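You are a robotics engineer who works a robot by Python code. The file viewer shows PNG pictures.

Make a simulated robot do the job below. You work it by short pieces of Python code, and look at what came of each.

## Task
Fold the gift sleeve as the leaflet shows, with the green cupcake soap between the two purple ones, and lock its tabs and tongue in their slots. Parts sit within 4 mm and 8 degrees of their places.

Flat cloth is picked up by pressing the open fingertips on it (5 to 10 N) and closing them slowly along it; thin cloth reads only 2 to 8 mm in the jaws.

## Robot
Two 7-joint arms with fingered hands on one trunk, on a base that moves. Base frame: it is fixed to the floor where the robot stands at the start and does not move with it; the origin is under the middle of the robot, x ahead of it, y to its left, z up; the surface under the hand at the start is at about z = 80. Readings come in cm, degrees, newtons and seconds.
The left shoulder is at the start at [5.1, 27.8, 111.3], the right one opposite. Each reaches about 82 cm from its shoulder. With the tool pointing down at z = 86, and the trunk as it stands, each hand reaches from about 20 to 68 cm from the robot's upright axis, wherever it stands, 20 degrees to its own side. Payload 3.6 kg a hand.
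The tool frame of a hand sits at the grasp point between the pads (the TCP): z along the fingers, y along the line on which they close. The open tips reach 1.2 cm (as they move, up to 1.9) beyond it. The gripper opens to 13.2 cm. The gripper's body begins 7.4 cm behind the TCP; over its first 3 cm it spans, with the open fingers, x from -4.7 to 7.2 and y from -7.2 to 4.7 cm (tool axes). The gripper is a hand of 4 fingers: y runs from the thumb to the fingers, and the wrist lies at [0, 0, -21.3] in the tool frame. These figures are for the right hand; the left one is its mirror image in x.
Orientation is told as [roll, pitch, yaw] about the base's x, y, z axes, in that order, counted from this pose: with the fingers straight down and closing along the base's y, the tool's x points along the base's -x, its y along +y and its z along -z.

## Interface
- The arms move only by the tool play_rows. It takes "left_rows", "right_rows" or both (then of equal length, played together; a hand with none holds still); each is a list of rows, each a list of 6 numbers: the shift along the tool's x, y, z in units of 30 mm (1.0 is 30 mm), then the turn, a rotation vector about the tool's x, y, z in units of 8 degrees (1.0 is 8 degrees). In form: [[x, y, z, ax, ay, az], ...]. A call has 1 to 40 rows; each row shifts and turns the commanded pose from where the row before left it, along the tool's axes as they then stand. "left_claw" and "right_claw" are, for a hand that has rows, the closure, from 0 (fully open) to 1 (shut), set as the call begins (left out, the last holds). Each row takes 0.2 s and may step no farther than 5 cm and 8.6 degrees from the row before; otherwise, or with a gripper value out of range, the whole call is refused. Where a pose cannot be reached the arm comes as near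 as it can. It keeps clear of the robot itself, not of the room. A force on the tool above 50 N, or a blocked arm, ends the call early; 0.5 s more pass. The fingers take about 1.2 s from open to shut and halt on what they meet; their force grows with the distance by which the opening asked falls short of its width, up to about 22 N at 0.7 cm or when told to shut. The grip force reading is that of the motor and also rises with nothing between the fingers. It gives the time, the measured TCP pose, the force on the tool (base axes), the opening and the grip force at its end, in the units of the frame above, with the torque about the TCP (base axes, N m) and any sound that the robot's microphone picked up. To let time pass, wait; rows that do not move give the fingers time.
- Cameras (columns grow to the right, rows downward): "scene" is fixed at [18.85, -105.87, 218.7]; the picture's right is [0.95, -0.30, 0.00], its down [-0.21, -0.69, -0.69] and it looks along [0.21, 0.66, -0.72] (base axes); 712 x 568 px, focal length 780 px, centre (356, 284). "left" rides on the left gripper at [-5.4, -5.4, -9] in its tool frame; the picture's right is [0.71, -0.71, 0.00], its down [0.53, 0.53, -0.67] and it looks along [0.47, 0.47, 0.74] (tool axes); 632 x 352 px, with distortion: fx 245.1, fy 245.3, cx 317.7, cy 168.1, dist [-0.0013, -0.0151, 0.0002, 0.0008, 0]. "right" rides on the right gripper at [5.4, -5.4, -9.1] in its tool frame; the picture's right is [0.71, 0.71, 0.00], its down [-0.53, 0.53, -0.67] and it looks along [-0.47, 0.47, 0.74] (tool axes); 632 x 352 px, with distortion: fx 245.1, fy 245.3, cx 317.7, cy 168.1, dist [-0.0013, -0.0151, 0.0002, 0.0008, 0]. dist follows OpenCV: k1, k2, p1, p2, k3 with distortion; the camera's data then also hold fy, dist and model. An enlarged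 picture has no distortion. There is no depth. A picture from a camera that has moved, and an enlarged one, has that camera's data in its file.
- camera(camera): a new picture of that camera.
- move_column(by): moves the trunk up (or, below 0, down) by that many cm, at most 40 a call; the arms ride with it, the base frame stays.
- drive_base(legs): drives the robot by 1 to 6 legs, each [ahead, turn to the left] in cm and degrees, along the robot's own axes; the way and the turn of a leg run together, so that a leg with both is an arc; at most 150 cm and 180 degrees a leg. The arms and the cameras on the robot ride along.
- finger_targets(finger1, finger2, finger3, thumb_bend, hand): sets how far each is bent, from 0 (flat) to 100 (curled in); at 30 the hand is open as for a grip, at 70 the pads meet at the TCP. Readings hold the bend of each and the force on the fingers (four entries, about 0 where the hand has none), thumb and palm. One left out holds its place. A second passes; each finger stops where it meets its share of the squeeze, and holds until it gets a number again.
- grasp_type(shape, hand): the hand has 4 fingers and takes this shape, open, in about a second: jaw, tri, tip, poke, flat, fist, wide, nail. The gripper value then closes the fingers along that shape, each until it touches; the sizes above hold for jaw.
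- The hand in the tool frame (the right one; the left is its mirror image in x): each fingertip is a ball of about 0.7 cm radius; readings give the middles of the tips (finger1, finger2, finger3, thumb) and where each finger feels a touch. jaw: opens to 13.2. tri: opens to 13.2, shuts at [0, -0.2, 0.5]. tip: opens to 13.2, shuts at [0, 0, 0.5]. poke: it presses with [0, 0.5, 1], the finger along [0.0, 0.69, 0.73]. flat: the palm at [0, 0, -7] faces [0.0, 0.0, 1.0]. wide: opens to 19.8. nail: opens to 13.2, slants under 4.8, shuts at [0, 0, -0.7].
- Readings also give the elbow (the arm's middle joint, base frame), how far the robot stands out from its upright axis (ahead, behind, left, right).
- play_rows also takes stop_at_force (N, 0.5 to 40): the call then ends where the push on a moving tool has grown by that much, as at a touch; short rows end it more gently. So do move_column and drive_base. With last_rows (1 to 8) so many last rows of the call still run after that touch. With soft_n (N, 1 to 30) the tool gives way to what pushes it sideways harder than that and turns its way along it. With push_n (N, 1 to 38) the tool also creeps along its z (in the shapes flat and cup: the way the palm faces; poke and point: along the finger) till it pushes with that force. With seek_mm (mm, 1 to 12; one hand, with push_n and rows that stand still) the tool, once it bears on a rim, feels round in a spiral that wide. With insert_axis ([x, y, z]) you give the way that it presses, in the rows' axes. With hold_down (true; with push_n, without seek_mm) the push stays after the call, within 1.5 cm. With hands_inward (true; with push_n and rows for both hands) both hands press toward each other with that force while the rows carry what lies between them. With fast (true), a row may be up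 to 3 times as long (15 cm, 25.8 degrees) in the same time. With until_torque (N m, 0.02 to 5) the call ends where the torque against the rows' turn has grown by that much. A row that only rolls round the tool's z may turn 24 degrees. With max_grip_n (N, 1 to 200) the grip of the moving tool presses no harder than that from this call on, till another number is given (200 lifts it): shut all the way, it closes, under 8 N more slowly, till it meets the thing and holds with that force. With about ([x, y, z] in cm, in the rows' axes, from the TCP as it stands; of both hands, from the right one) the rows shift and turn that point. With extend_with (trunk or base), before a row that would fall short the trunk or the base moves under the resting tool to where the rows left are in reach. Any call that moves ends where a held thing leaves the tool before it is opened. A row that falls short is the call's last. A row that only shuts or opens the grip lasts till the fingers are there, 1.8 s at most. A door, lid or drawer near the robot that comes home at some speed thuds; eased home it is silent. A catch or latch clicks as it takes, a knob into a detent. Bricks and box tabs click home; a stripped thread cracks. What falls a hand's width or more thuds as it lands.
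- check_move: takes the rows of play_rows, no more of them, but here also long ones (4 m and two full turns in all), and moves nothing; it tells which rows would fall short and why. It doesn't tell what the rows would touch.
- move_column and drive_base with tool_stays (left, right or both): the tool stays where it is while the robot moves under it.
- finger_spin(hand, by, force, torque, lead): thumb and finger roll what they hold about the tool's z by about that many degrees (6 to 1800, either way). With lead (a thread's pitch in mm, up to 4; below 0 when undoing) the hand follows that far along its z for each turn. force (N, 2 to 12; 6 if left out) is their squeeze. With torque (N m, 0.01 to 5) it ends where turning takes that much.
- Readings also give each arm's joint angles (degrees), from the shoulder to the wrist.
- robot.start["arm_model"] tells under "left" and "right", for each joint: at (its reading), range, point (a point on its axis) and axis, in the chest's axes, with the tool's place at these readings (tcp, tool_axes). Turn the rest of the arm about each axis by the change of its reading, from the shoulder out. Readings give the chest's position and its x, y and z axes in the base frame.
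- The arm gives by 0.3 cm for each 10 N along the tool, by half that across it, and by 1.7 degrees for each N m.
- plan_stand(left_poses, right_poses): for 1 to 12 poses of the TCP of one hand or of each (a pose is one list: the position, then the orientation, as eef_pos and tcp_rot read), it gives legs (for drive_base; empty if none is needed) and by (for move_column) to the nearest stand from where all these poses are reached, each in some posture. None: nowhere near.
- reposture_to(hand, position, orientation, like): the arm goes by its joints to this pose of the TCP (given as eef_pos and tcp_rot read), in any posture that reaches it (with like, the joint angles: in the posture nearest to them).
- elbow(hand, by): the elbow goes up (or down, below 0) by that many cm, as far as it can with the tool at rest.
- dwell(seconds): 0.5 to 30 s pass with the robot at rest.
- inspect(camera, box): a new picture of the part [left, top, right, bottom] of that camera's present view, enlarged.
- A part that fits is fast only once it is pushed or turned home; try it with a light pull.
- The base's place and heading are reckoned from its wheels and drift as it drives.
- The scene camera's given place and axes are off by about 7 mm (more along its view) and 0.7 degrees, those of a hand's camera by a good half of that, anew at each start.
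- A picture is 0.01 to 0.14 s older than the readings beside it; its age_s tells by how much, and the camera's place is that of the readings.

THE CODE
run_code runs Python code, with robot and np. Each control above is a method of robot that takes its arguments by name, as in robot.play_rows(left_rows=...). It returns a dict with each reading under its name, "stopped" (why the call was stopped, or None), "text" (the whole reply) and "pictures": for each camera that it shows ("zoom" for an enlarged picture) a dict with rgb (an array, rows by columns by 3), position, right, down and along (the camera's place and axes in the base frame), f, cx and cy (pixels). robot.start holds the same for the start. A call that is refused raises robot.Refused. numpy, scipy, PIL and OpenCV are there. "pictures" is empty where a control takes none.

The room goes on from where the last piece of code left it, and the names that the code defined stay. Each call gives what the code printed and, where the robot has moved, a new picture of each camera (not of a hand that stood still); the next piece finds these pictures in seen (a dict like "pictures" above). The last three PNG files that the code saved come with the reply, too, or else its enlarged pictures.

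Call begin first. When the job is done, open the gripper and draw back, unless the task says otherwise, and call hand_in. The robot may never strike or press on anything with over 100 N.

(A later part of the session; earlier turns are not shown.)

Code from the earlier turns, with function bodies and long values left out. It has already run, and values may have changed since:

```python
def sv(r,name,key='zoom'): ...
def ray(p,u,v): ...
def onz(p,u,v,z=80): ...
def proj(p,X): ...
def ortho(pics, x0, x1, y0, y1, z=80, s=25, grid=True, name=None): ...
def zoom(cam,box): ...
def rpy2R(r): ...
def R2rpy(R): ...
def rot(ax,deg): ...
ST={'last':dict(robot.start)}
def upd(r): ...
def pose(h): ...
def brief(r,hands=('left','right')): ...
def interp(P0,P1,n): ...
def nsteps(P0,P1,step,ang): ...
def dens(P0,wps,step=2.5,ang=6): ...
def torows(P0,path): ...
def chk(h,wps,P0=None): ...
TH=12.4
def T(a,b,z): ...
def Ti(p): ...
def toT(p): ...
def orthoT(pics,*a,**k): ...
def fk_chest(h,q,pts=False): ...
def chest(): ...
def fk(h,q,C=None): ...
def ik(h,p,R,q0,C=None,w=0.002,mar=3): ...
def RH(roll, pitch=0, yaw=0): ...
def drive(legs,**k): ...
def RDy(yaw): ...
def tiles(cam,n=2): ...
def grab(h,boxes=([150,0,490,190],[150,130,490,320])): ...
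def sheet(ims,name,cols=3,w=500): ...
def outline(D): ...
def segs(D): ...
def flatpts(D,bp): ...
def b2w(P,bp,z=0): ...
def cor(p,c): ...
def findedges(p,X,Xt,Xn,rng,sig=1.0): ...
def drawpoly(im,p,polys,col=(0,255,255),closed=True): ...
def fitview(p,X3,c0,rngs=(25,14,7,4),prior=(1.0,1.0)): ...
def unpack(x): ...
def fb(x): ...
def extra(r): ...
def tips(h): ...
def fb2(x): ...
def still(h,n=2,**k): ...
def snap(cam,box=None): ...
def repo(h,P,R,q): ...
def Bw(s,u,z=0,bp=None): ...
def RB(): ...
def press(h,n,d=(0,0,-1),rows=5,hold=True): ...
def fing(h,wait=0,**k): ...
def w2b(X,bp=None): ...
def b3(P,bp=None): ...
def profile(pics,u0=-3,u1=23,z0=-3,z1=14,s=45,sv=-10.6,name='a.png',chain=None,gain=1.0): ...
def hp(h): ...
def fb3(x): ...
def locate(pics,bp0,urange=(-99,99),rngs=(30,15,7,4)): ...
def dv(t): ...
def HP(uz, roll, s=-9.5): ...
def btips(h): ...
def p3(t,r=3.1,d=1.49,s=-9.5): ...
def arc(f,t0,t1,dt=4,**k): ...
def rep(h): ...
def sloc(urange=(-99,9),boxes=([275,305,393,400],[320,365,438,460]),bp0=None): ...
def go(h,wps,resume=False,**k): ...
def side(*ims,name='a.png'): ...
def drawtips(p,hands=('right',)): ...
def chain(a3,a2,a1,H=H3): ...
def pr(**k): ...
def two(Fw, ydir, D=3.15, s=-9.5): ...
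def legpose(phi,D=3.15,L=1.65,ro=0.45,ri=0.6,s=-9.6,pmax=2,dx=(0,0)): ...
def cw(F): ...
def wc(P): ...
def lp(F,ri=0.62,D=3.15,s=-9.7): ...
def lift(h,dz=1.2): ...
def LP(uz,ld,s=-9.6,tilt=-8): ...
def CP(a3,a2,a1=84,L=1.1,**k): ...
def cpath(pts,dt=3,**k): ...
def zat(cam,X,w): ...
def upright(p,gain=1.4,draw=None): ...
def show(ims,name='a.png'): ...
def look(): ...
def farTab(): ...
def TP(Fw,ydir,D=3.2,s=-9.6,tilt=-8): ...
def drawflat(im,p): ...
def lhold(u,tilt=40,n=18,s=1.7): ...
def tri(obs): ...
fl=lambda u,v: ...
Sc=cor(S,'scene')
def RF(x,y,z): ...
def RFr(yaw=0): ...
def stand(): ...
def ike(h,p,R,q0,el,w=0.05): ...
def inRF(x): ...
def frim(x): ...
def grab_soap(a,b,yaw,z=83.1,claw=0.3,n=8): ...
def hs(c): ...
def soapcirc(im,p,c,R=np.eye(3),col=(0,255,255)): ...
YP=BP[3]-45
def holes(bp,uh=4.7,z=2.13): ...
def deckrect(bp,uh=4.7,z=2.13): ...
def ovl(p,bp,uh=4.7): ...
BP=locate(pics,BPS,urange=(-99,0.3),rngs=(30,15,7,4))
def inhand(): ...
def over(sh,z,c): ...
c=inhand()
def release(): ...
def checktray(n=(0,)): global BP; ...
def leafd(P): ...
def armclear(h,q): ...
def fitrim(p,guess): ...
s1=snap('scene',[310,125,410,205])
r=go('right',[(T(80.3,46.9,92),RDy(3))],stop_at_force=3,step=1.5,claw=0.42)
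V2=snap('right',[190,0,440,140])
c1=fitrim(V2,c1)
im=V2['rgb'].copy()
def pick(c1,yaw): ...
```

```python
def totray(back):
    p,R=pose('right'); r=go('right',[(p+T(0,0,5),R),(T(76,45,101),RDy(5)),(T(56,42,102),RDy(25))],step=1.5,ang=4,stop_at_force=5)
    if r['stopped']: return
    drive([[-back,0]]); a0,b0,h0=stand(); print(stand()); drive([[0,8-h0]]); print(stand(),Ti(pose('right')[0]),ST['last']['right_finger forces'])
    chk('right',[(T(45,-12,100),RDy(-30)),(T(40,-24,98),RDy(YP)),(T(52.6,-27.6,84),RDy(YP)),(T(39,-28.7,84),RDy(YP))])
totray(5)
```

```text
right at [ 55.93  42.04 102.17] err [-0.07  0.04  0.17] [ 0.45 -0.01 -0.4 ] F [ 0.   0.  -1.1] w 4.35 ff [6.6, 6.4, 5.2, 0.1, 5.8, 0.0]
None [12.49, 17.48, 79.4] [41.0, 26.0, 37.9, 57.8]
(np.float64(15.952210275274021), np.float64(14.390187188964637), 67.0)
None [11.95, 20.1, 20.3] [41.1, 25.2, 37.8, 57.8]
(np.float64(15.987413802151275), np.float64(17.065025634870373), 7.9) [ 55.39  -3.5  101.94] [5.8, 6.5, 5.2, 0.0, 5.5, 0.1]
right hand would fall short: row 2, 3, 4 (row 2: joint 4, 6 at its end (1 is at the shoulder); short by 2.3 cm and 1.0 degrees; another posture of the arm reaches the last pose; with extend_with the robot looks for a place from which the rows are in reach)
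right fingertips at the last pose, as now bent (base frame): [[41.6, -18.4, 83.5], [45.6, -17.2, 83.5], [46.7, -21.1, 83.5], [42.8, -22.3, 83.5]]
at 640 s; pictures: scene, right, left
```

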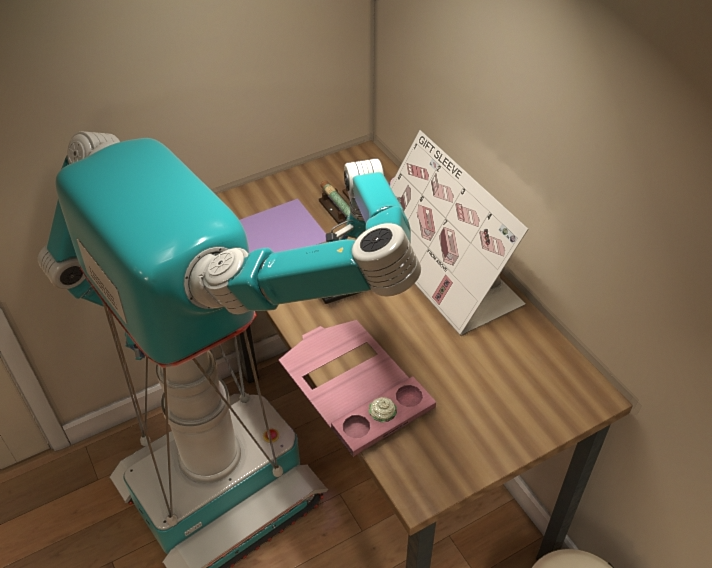

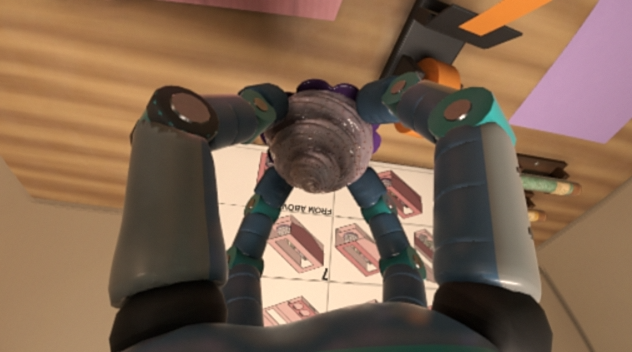

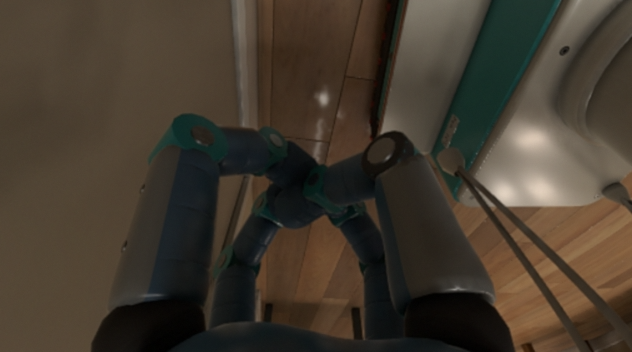

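```python
def hover(sh):
    global BP,c
    r=go('right',[(T(54,-16,100),RDy(-30)),(T(46,-27,98),RDy(YP))],step=1.5,ang=4); upd(robot.dwell(seconds=.5)); print(r['right_joint angles'])
    pics=[snap('right',[158,0,474,176]),snap('right',[0,0,632,352]),snap('right',[300,0,616,176])]
    BP=locate(pics,BP,urange=(-99,0.3),rngs=(30,15,7,4)); a=ovl(pics[1],BP)
    c=inhand()
    r=go('right',[over(sh,11,c),over(sh,6.6,c)],step=1.0,stop_at_force=2.5); upd(robot.dwell(seconds=.5))
    p,R=pose('right'); pc=snap('right',[190,20,440,220]); im=ovl(pc,BP); soapcirc(im,pc,p+R@(c+[0,0,3.7]),col=(255,255,255))
    show([a,im],'a.png'); show([zat('scene',b3([sh,4.7,4]),100)['rgb']],'b.png')
hover(6.8)
```

```text
right at [ 45.71 -26.99  97.9 ] err [-0.29  0.01 -0.1 ] [ 0.29 -0.12  0.07] F [-0.1 -0.2 -0.4] w 4.37 ff [5.4, 6.5, 5.2, 0.0, 5.6, 0.0]
[104.1, 130.7, -102.4, 136.1, 101.6, -85.3, -17.8]
locate [ 45.06 -23.55  80.2    4.2 ] n 190 inl 190 sd 0.28
right at [ 45.84 -27.3   98.13] F [ 0.  -0.7 -0.7] Tq [ 0.03 -0.01  0.01] w 4.37 ff [5.5, 6.5, 5.2, 0.0, 5.6, 0.0]
in hand [ 0.04 -0.02  0.  ] [[2.95, -0.04, 0.58], [0.04, 2.89, 0.5], [-2.87, -0.01, 0.49], [0.01, -2.93, 0.5]]
right at [ 52.3  -27.6   86.63] err [ 0.07  0.16 -0.17] [ 0.15 -0.13  0.1 ] F [-0.  -0.6 -0.8] w 4.37 ff [5.6, 6.3, 5.1, 0.0, 5.6, 0.0]
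at 653 s; pictures: scene, right, a.png, b.png
```

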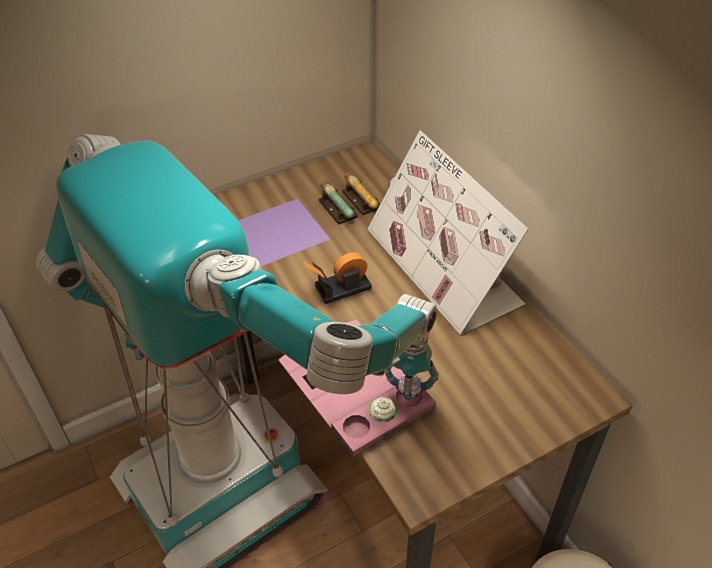

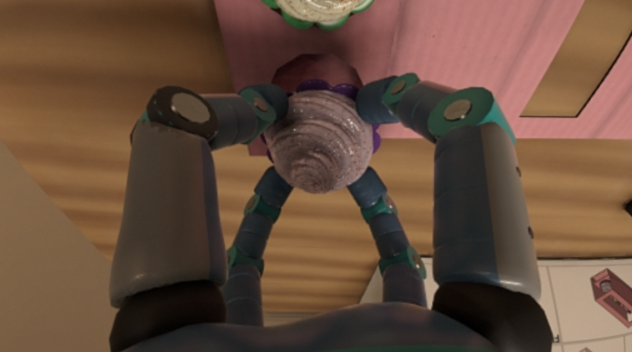

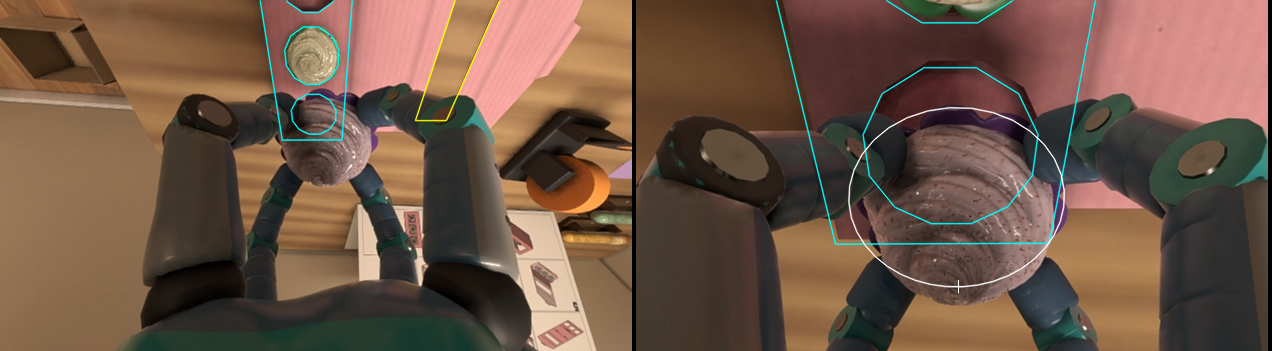

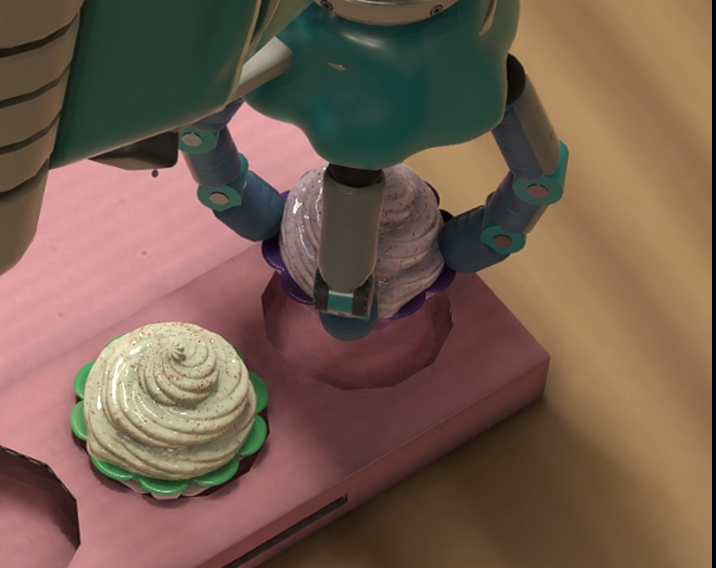

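```python
def place(sh,n):
    r=go('right',[over(sh,6.2,c),over(sh,3.55,c)],step=0.2,stop_at_force=2.2,cmd=True,quiet=True); z=w2b(pose('right')[0]); print(z)
    if z[2]>4.1: print('landed high'); show([zat('scene',b3([sh,4.7,3]),100)['rgb']]); return
    r=still('right',8,right_claw=0.45); print(r['right_fingertips'])
    p,R=pose('right'); r=go('right',[(p+T(0,0,5),R)],step=0.8,resume=True,quiet=True); r=go('right',[(T(46,-27,98),R)],step=2,quiet=True); upd(robot.dwell(seconds=.5))
    checktray(n)
place(6.55,(0,6.8))
```

```text
STOPPED: stopped in row 17 (right hand): the force on the tool changed by as much as was asked; the commanded pose now lies on the row's line, as far along as the tool got
right p [56.7, -15.76, 84.01] rot [0.2, 0.0, -28.3] F [-0.2, -0.3, 2.0] w 4.38 ff [6.6, 6.7, 5.9, 0.1, 6.7, 0.0]
  > right joints allow a turn about the tool's z of: [180.0, -160.0]
  > stopped in row 17 (right hand): the force on the tool changed by as much as was asked; the commanded pose now lies on the row's line, as far along as the tool got
  > stopped in row 17 (right hand): the force on the tool changed by as much as was asked; the commanded pose now lies on the row's line, as far along as the tool got
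[6.62 4.51 3.81]
right at [ 52.01 -27.56  83.91] F [-0.3 -0.   0.2] Tq [0.   0.   0.05] w 7.16 ff [0.0, 0.1, 0.0, 0.0, 0.0, 0.0]
[[4.35, -0.06, 0.56], [0.0, 4.13, 0.52], [-4.26, -0.03, 0.55], [0.03, -4.28, 0.58]]
locate [ 44.99 -23.46  80.2    4.3 ] n 137 inl 135 sd 0.36
at 664 s; pictures: scene, right, a.png
```

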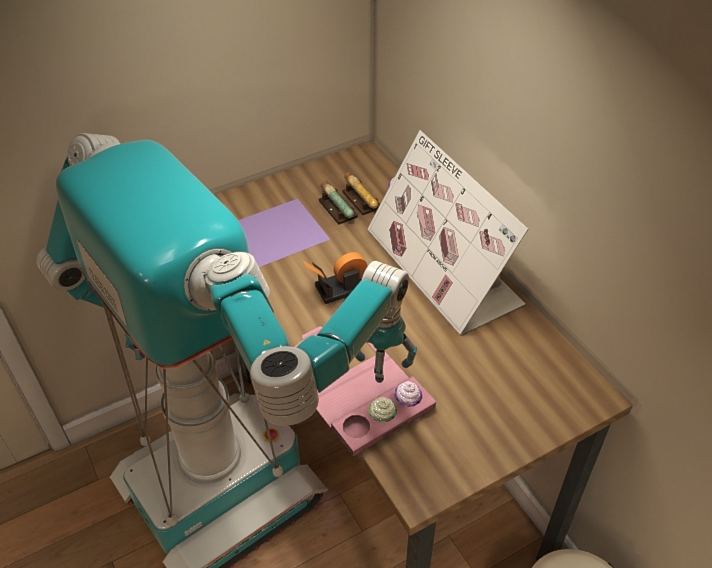

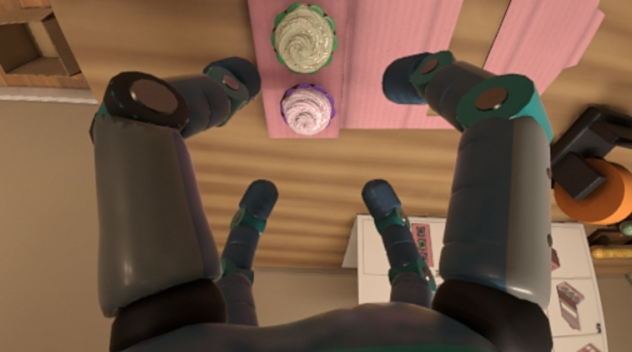

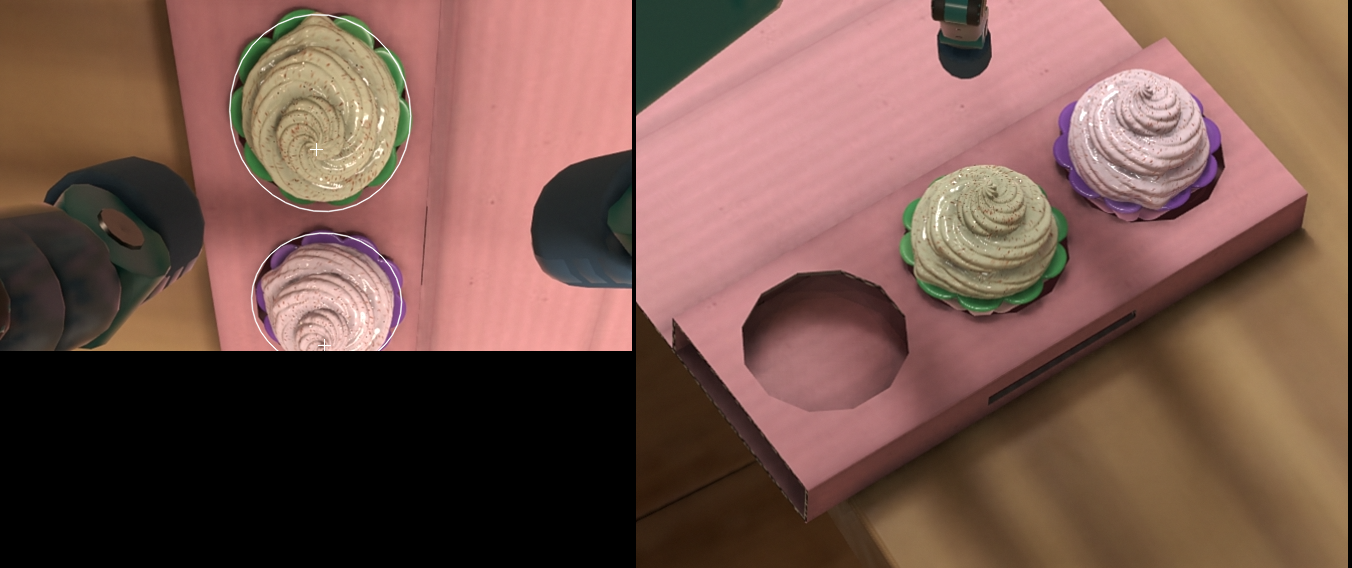

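```python
print('leg',Ti(onz(Sc,252,381,0)))
r=go('right',[(T(54,-16,102),RDy(-30)),(T(54,-8,104),RDy(-40))],quiet=True)
drive([[-3,0]]); a0,b0,h0=stand(); drive([[0,79-h0]]); print(stand())
a0,b0,h0=stand(); drive([[(23-b0)/np.sin(np.radians(h0)),0]]); print(stand(),Ti(pose('right')[0]),ST['last']['right_joint angles'],armclear('right',ST['last']['right_joint angles']))
for ez in (115,130):
    q,e=ike('right',T(86,32.6,83.6),RDy(-45),np.array(ST['last']['right_joint angles']),T(66,22,ez)); print(q.round(),round(e,2),armclear('right',q))
```

```text
leg [42.91 53.63 -0.  ]
None [9.37, 18.72, 20.7] [39.8, 25.8, 37.8, 60.9]
None [11.8, 19.69, 91.5] [39.8, 26.0, 37.8, 60.9]
(np.float64(15.752871476262657), np.float64(16.69680029982842), 79.1)
None [11.2, 25.68, 91.5] [39.9, 25.9, 37.8, 60.9]
(np.float64(16.453132718992862), np.float64(22.675908443350323), 79.1) [ 52.7   50.77 104.16] [107.9, 88.6, -88.1, 128.7, 113.3, -85.1, 18.1] (np.float64(25.6), array([ 72.43,  29.66, 126.82]))
[  73.  118. -115.   99.  109.  -49.   18.] 0.02 (np.float64(6.6), array([ 73.48,  13.73, 122.89]))
[-39. 131. -28.  96. 159. -31. -11.] 0.01 (np.float64(8.4), array([ 71.31,  23.89, 128.29]))
at 673 s; pictures: scene, right, left
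```

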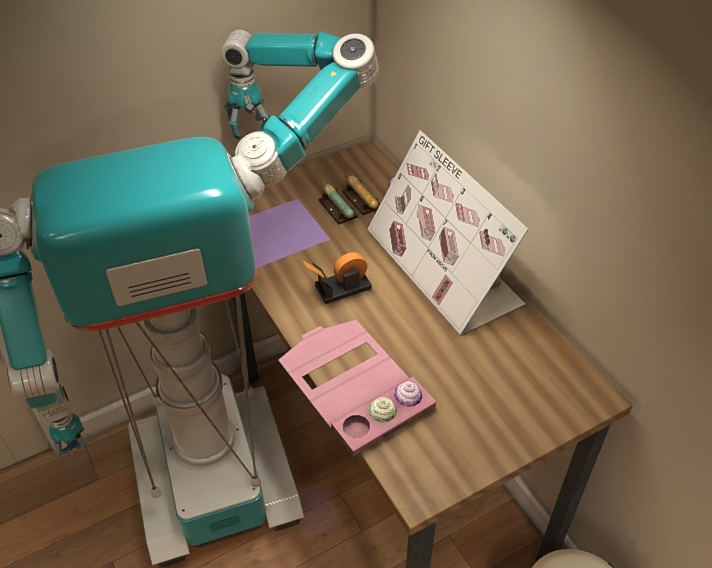

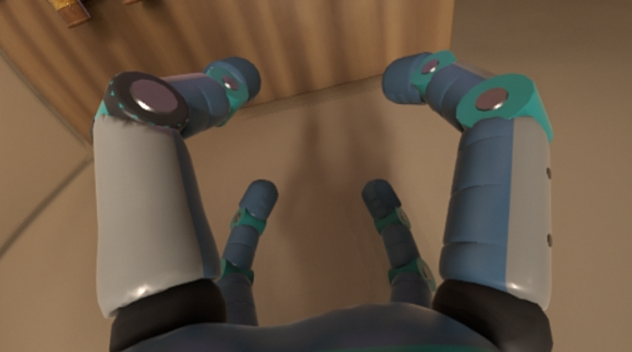

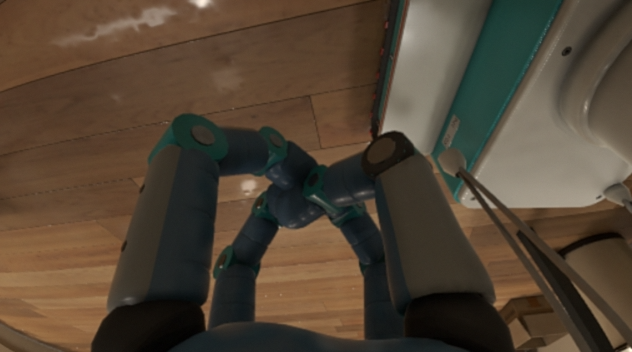

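```python
for P,yaw in ((T(68,45,104),0),(T(81,41,101),-30),(T(85,35,96),-45)):
    r=go('right',[(P,RDy(yaw))],claw=0.4,stop_at_force=4); print(r['right_joint angles'],armclear('right',r['right_joint angles']))
    if r['stopped'] or armclear('right',r['right_joint angles'])[0]<10: break
r=upd(robot.elbow(hand='right',by=6)); print(r['right_joint angles'],armclear('right',r['right_joint angles'])); extra(r)
upd(robot.dwell(seconds=.5)); V1=snap('right',[158,0,474,176]); c2=fitrim(V1,np.array([86,32.6])); im=V1['rgb'].copy(); soapcirc(im,V1,T(c2[0],c2[1],80))
show([im,snap('scene',[340,70,480,182])['rgb']])
```

```text
right at [ 67.88  44.92 103.88] err [-0.12 -0.08 -0.12] [ 0.  -0.2  0.1] F [-0.3 -0.   0.7] w 7.9 ff [0.0, 0.0, 0.0, 0.0, 0.0, 0.0]
[100.7, 113.2, -88.9, 122.2, 109.6, -90.8, 17.4] (np.float64(21.8), array([ 73.83,  16.62, 124.01]))
right at [ 81.12  40.98 100.94] err [ 0.12 -0.02 -0.06] [-0.3   0.29  0.  ] F [-1.  -0.1 -0.6] w 7.9 ff [0.0, 0.0, 0.0, 0.1, 0.0, 0.0]
[97.5, 119.9, -98.5, 103.4, 105.5, -87.2, 19.7] (np.float64(19.2), array([ 73.2 ,  13.11, 123.19]))
right at [85.   35.1  95.94] err [-0.    0.1  -0.06] [ 0.14  0.14 -0.2 ] F [-0.1 -0.1  0.3] w 7.9 ff [0.1, 0.1, 0.0, 0.0, 0.0, 0.1]
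[91.6, 126.4, -104.8, 101.8, 104.7, -77.6, 23.7] (np.float64(14.1), array([ 71.95,   9.67, 122.92]))
[48.8, 126.5, -73.9, 101.8, 117.7, -66.1, 19.0] (np.float64(15.1), array([ 70.77,  11.94, 127.91]))
rim [87.28 33.01] 2.96 1377
at 693 s; pictures: scene, right, a.png
```

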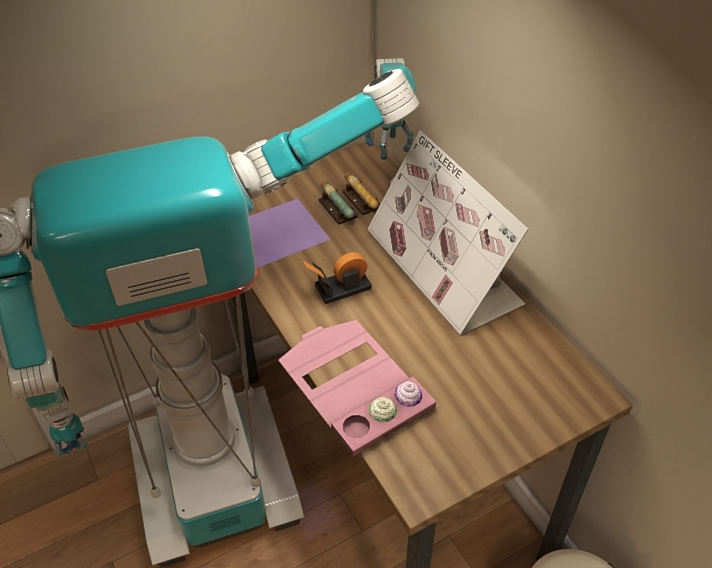

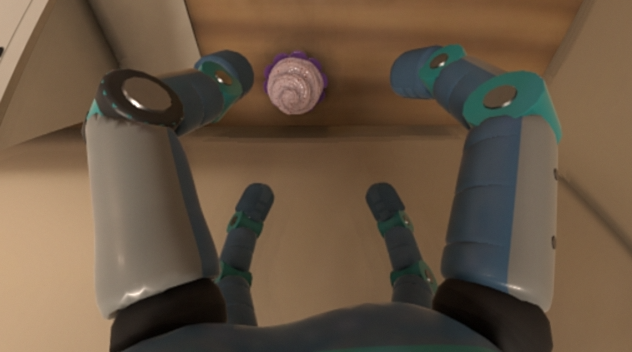

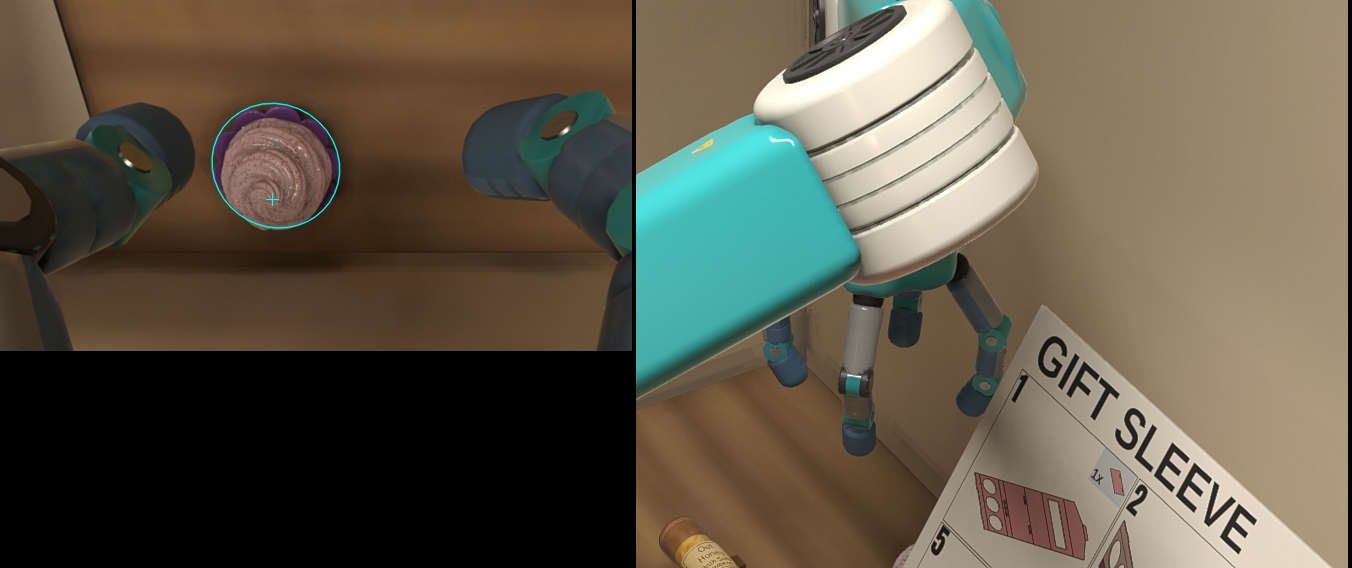

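```python
print(Ti(onz(V1,54,0,80.2)),Ti(onz(V1,88,117,80.2)),Ti(onz(V1,400,256,80)))
r=go('right',[(T(c2[0]-0.3,c2[1]+1,95),RDy(-78)),(T(c2[0],c2[1],91.5),RDy(-78))],stop_at_force=3,step=1,ang=5,claw=0.43); print(r['right_joint angles'],armclear('right',r['right_joint angles']))
upd(robot.dwell(seconds=1)); V1=snap('right',[190,0,440,140]); c2=fitrim(V1,c2); im=V1['rgb'].copy(); soapcirc(im,V1,T(c2[0],c2[1],80))
show([im,snap('scene',[340,70,480,182])['rgb']])
```

```text
[80.82 24.01 80.2 ] [85.48 23.92 80.2 ] [93.57 39.85 80.  ]
right at [87.26 33.07 91.57] err [-0.02  0.07  0.07] [-0.08 -0.12  0.  ] F [0.5 0.3 0.4] w 7.49 ff [0.1, 0.0, 0.1, 0.1, 0.0, 0.0]
[42.7, 124.0, -78.3, 98.1, 119.8, -57.6, 45.8] (np.float64(10.5), array([ 71.55,  13.05, 127.2 ]))
rim [87.27 32.95] 3.0 4118
at 697 s; pictures: scene, right, a.png
```

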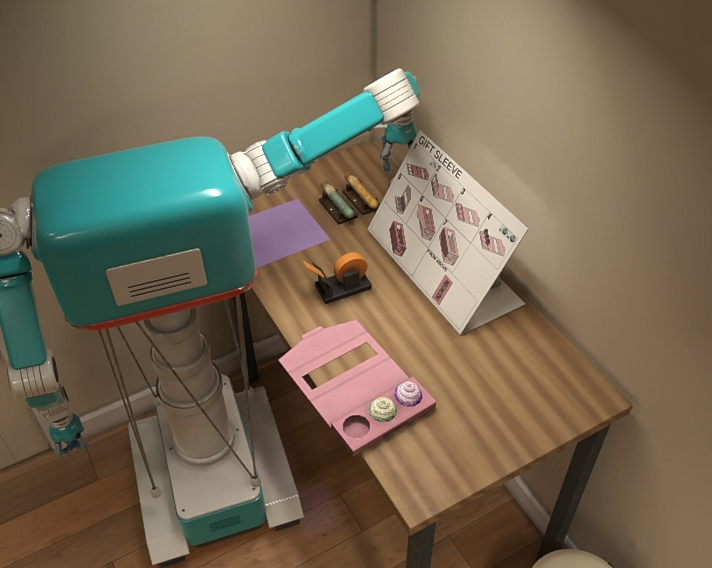

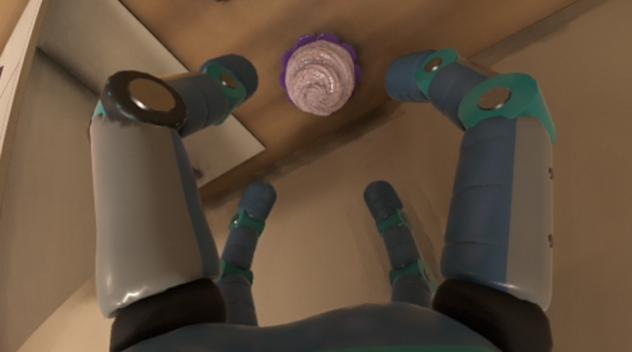

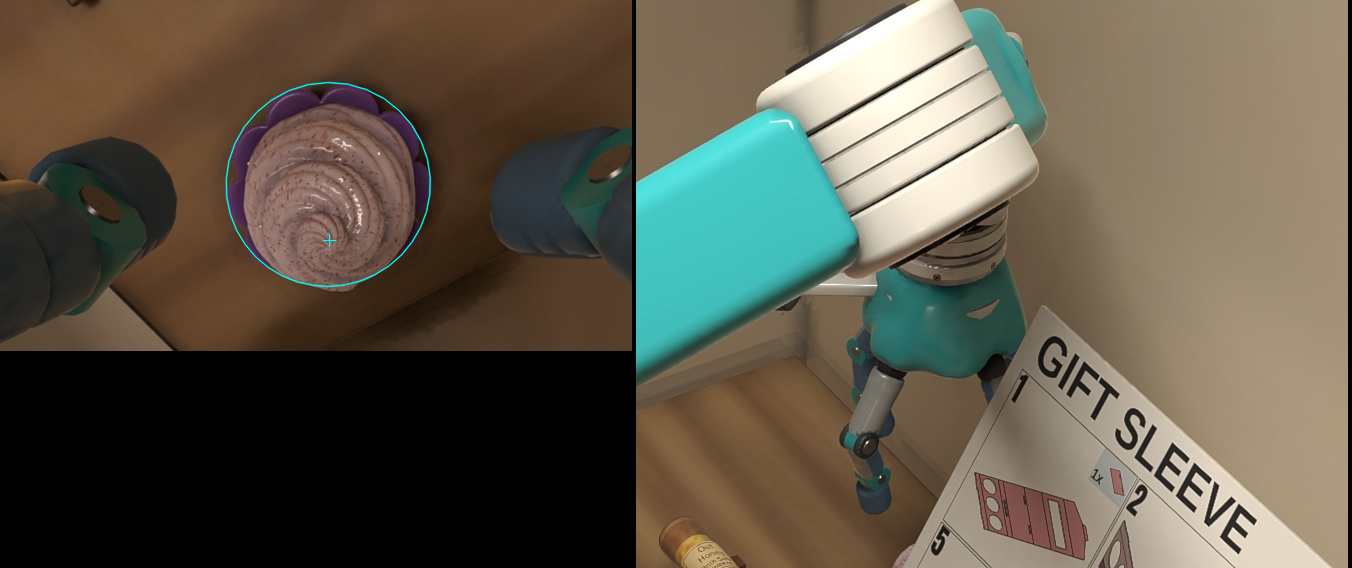

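```python
ok=pick(c2,-78); show([snap('scene',[340,90,480,202])['rgb']],'b.png')
```

```text
right at [87.18 32.74 87.47] err [-0.08 -0.21 -0.03] [-0.08 -0.12  0.  ] F [0.  0.1 0. ] w 7.49 ff [0.0, 0.0, 0.1, 0.0, 0.1, 0.1]
(np.float64(8.1), array([ 72.54,  14.14, 125.82]))
rim [87.17 33.06] 3.03 5456
right at [87.25 33.07 83.64] err [ 0.02  0.06 -0.01] [ 0.15  0.24 -0.1 ] F [0.3 0.3 0. ] w 7.49 ff [0.1, 0.0, 0.1, 0.0, 0.1, 0.0]
(np.float64(6.6), array([ 73.62,  15.45, 123.93]))
right at [87.24 33.07 83.65] F [-0.4  1.   0.2] Tq [-0.   -0.01  0.  ] w 6.36 ff [0.0, 0.0, 0.0, 0.0, 0.1, 0.0]
right at [87.2  32.99 83.79] F [0.2 0.7 2.6] Tq [ 0.05 -0.02 -0.01] w 4.14 ff [6.7, 6.2, 6.0, 0.0, 7.6, 0.0]
[[2.91, 0.06, 0.51], [0.01, 3.03, 0.5], [-2.93, 0.02, 0.44], [-0.04, -2.67, 0.61]] [[2.74, -0.16, 0.96], [0.12, 2.91, 0.86], [-2.7, 0.18, 1.09], [0.02, -2.36, 0.79]]
right at [87.27 33.16 87.14] err [ 0.07  0.17 -0.15] [0.08 0.12 0.  ] F [-0.2 -0.2 -0.6] w 4.14 ff [6.5, 6.3, 5.9, 0.0, 6.9, 0.0]
right at [87.29 33.16 87.16] F [ 0.3 -0.5 -0.6] Tq [-0.02  0.01 -0.03] w 4.14 ff [6.4, 6.3, 5.9, 0.1, 7.0, 0.1]
in hand [-0.01  0.18  0.  ] [[2.91, 0.06, 0.51], [0.01, 3.03, 0.5], [-2.93, 0.02, 0.44], [-0.04, -2.67, 0.61]]
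at 711 s; pictures: scene, right, a.png, b.png
```

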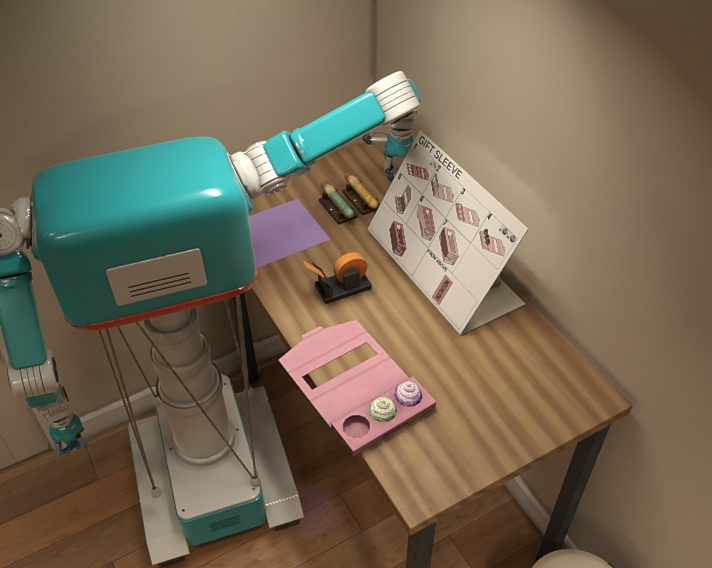

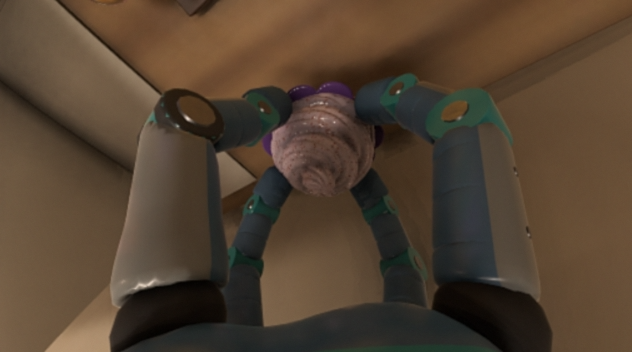

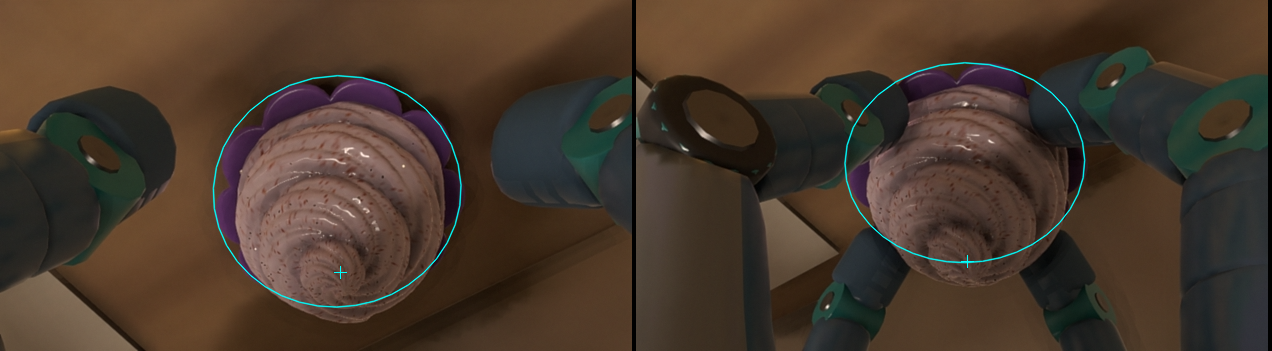

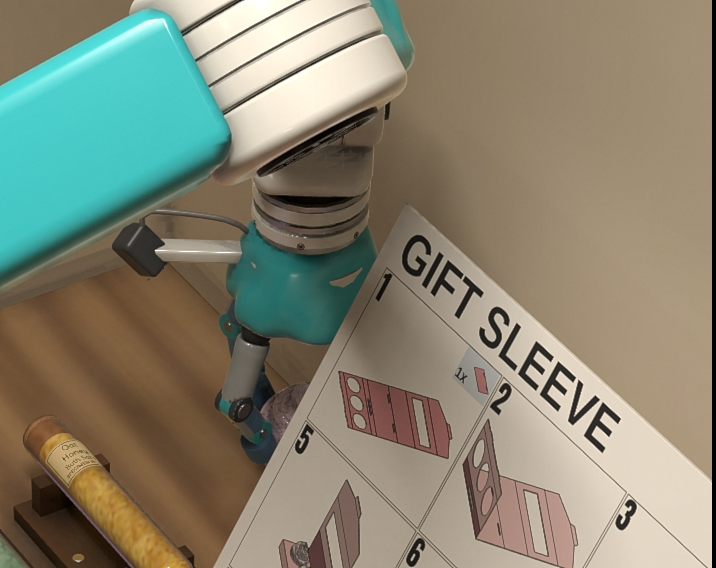

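```python
p,R=pose('right'); r=go('right',[(p+T(0,1,5),R),(T(85,37,98),R),(T(78,42,102),RDy(-45)),(T(62,44,103),RDy(10))],step=1.2,ang=4,stop_at_force=5); print(r['right_joint angles'],armclear('right',r['right_joint angles']))
if not r['stopped']:
    drive([[-6,0]]); a0,b0,h0=stand(); hd=np.degrees(np.arctan2(b0+35,a0+6)); drive([[0,hd-h0]]); print(stand())
    a0,b0,h0=stand(); drive([[-np.hypot(b0+35,a0+6),0]]); print(stand(),Ti(pose('right')[0]),ST['last']['right_finger forces'])
```

```text
right at [ 61.93  43.84 102.93] err [-0.07 -0.16 -0.07] [ 0.09 -0.49 -0.  ] F [-0.4  0.3 -1.2] w 4.18 ff [6.5, 6.5, 6.1, 0.1, 5.9, 0.1]
[56.8, 112.1, -41.7, 132.3, 113.7, -86.8, 19.6] (np.float64(22.6), array([ 73.65,  17.38, 124.88]))
None [11.37, 20.0, 91.5] [35.2, 26.1, 37.8, 64.9]
None [11.39, 19.63, 80.4] [35.3, 26.1, 37.8, 64.9]
(np.float64(15.339551722515623), np.float64(16.726241447266865), 68.0)
None [1.35, -35.47, 80.4] [35.3, 26.0, 37.8, 64.9]
(np.float64(-6.298154478864603), np.float64(-34.93245840418847), 68.0) [ 42.43 -23.25 102.83] [6.4, 6.0, 6.3, 0.0, 6.2, 0.0]
at 733 s; pictures: scene, right, left
```

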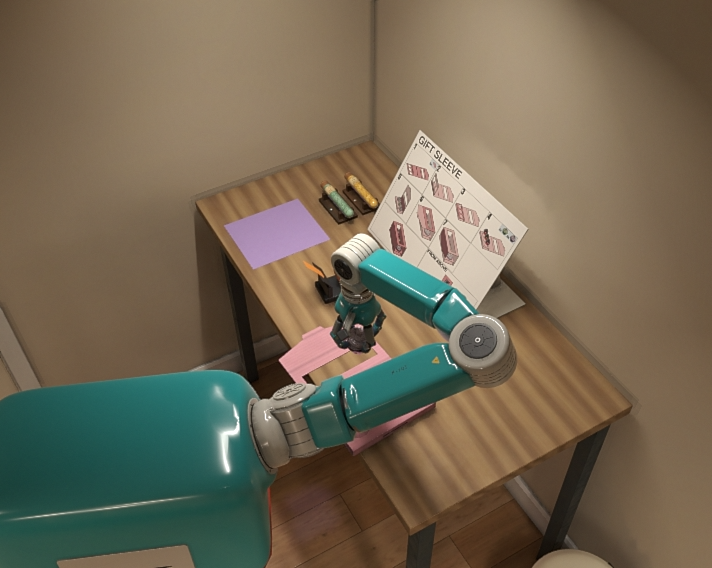

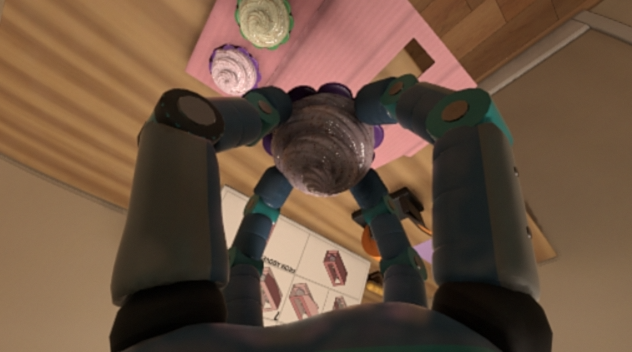

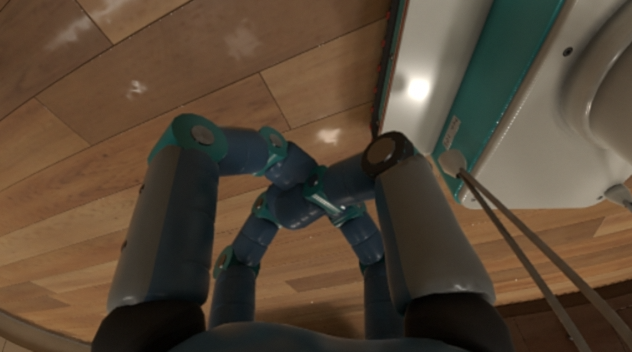

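```python
hd=ST['last']['robot x, y, heading'][2]
P=RF(36,24,86); R=rot([0,0,1],hd-TH)@RH(180)
q,e=ik('left',P,R,np.array([-19,25,-40,124,-100,-41,-75.])); print(q,e,inRF(fk('left',q)[2][3]))
r=repo('left',P,R,q)
a0,b0,h0=stand(); drive([[0,4.2-h0]]); print(stand(),Ti(pose('right')[0]),Ti(pose('left')[0]),ST['last']['right_finger forces'])
chk('right',[(T(42,-45,102),RDy(YP)),(T(38,-25,98),RDy(YP)),(T(38.5,-28.7,84),RDy(YP))])
```

```text
[-19.44  33.09 -37.82 131.82 -74.26 -43.28 -95.65] 0.0010383133894137603 [-6.79 43.35 86.89]
[-15.01   7.6   86.12] 0.1 [-19.8, 32.7, -37.6, 132.3, -73.9, -43.0, -96.6] [-49.06 -25.22  87.07]
None [0.68, -32.43, 15.9] [35.7, 25.9, 50.6, 64.9]
(np.float64(-6.299729510760624), np.float64(-31.81950200885067), 3.5) [ 25.56 -71.   102.76] [28.35 -5.72 85.87] [5.6, 6.5, 6.2, 0.0, 5.4, 0.0]
every row is in reach
right fingertips at the last pose, as now bent (base frame): [[41.2, -18.3, 83.5], [45.1, -17.1, 83.5], [46.3, -21.1, 83.5], [42.4, -22.1, 83.4]]
at 742 s; pictures: scene, right, left
```

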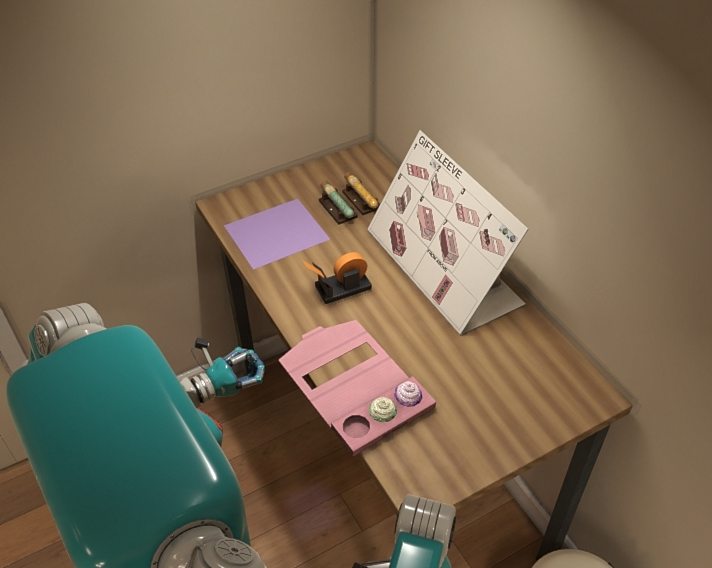

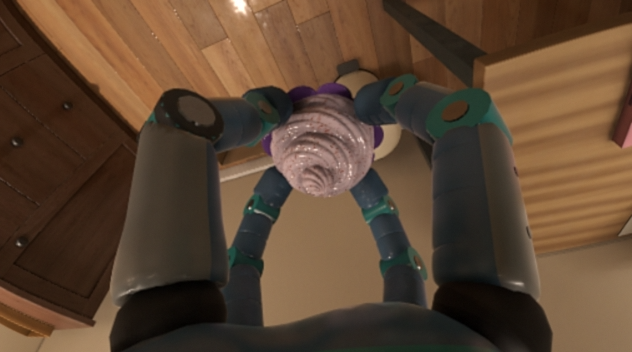

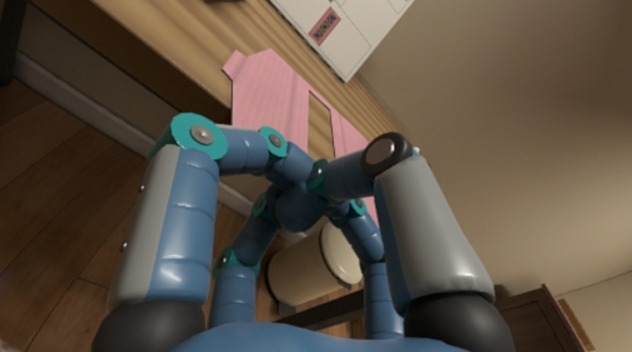

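```python
r=go('right',[(T(42,-48,100),RDy(YP)),(T(39,-25,97),RDy(YP))],step=1.5,ang=4); upd(robot.dwell(seconds=.5)); print(r['right_joint angles'])
pics=[snap('right',[158,0,474,176]),snap('right',[0,0,632,352]),snap('right',[300,0,616,176])]
BP=locate(pics,BP,urange=(-99,0.3),rngs=(40,20,10,4)); a=ovl(pics[0],BP)
c=inhand(); sh=-6.8
r=go('right',[over(sh,11,c),over(sh,6.6,c)],step=1.0,stop_at_force=2.5); upd(robot.dwell(seconds=.5))
p,R=pose('right'); pc=snap('right',[190,20,440,220]); im=ovl(pc,BP); soapcirc(im,pc,p+R@(c+[0,0,3.7]),col=(255,255,255))
show([a,im],'a.png'); show([zat('scene',b3([sh,4.7,4]),100)['rgb'],upright(zat('left',b3([sh,4.7,4]),120))],'b.png')
```

```text
right at [ 38.9  -24.79  96.85] err [-0.1   0.21 -0.15] [-0.14 -0.01  0.17] F [ 0.1  0.7 -0.8] w 4.17 ff [4.8, 6.7, 5.8, 0.0, 5.4, 0.0]
[93.0, 13.9, -64.6, 72.3, 87.1, -97.9, 30.5]
locate [ 44.85 -23.75  80.2    4.38] n 281 inl 278 sd 0.23
right at [ 38.92 -24.81  96.85] F [-0.2 -0.6 -0.8] Tq [ 0.03 -0.03 -0.03] w 4.17 ff [4.8, 6.7, 5.8, 0.0, 5.4, 0.1]
in hand [-0.01  0.18  0.  ] [[2.91, 0.06, 0.51], [0.01, 3.03, 0.5], [-2.93, 0.02, 0.44], [-0.04, -2.67, 0.61]]
right at [ 38.34 -29.17  86.78] err [ 0.04 -0.08 -0.02] [-0.07 -0.08  0.02] F [-0.4 -0.4 -1.3] w 4.17 ff [4.8, 6.6, 5.9, 0.0, 5.4, 0.0]
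at 757 s; pictures: scene, right, a.png, b.png
```

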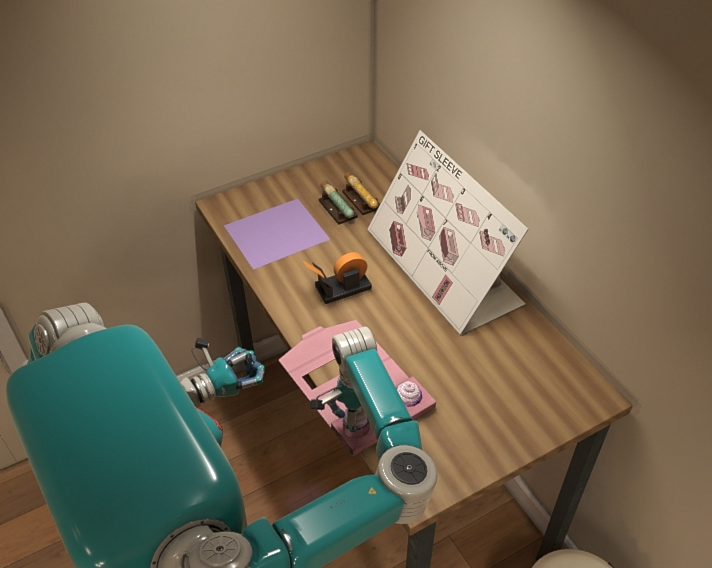

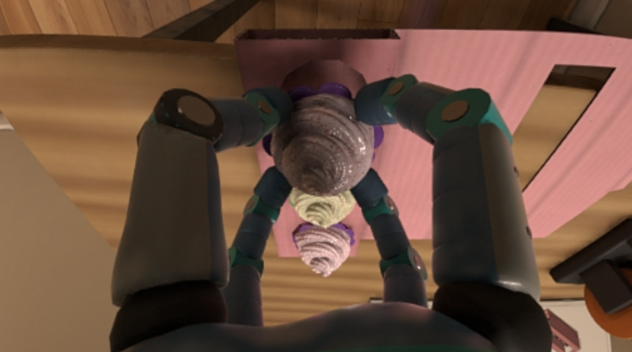

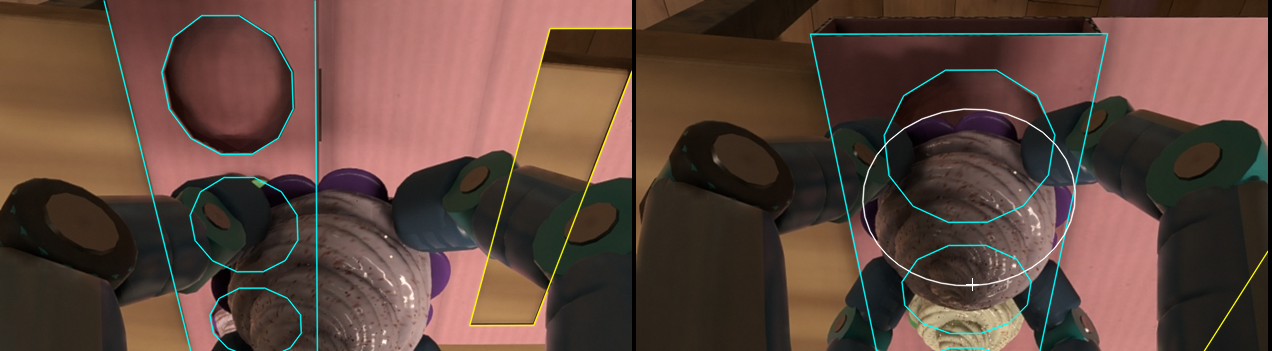

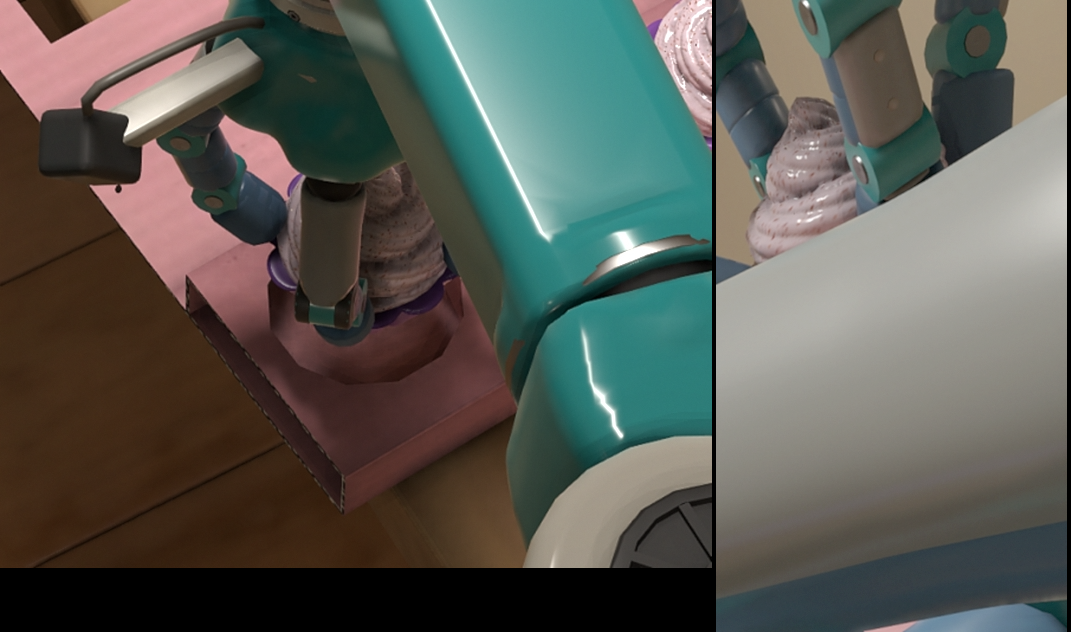

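```python
import inspect as _i
place(-6.9,(-6.8,0,6.8))
```

```text
STOPPED: stopped in row 17 (right hand): the force on the tool changed by as much as was asked; the commanded pose now lies on the row's line, as far along as the tool got
right p [43.78, -20.33, 83.99] rot [0.0, -0.1, -28.2] F [1.0, -1.3, 0.6] w 4.17 ff [5.4, 6.5, 6.1, 0.0, 6.3, 0.0]
  > right joints allow a turn about the tool's z of: [150.0, -200.0]
  > stopped in row 17 (right hand): the force on the tool changed by as much as was asked; the commanded pose now lies on the row's line, as far along as the tool got
  > stopped in row 17 (right hand): the force on the tool changed by as much as was asked; the commanded pose now lies on the row's line, as far along as the tool got
[-6.86  4.99  3.79]
right at [ 38.33 -29.18  83.96] F [-0.6  0.2 -0.1] Tq [-0.01 -0.04  0.01] w 7.14 ff [0.0, 0.1, 0.0, 0.1, 0.1, 0.1]
[[4.24, 0.01, 0.47], [0.06, 4.26, 0.51], [-4.27, 0.01, 0.47], [-0.02, -4.29, 0.59]]
locate [ 44.98 -23.7   80.2    4.31] n 132 inl 131 sd 0.27
at 769 s; pictures: scene, right, a.png
```

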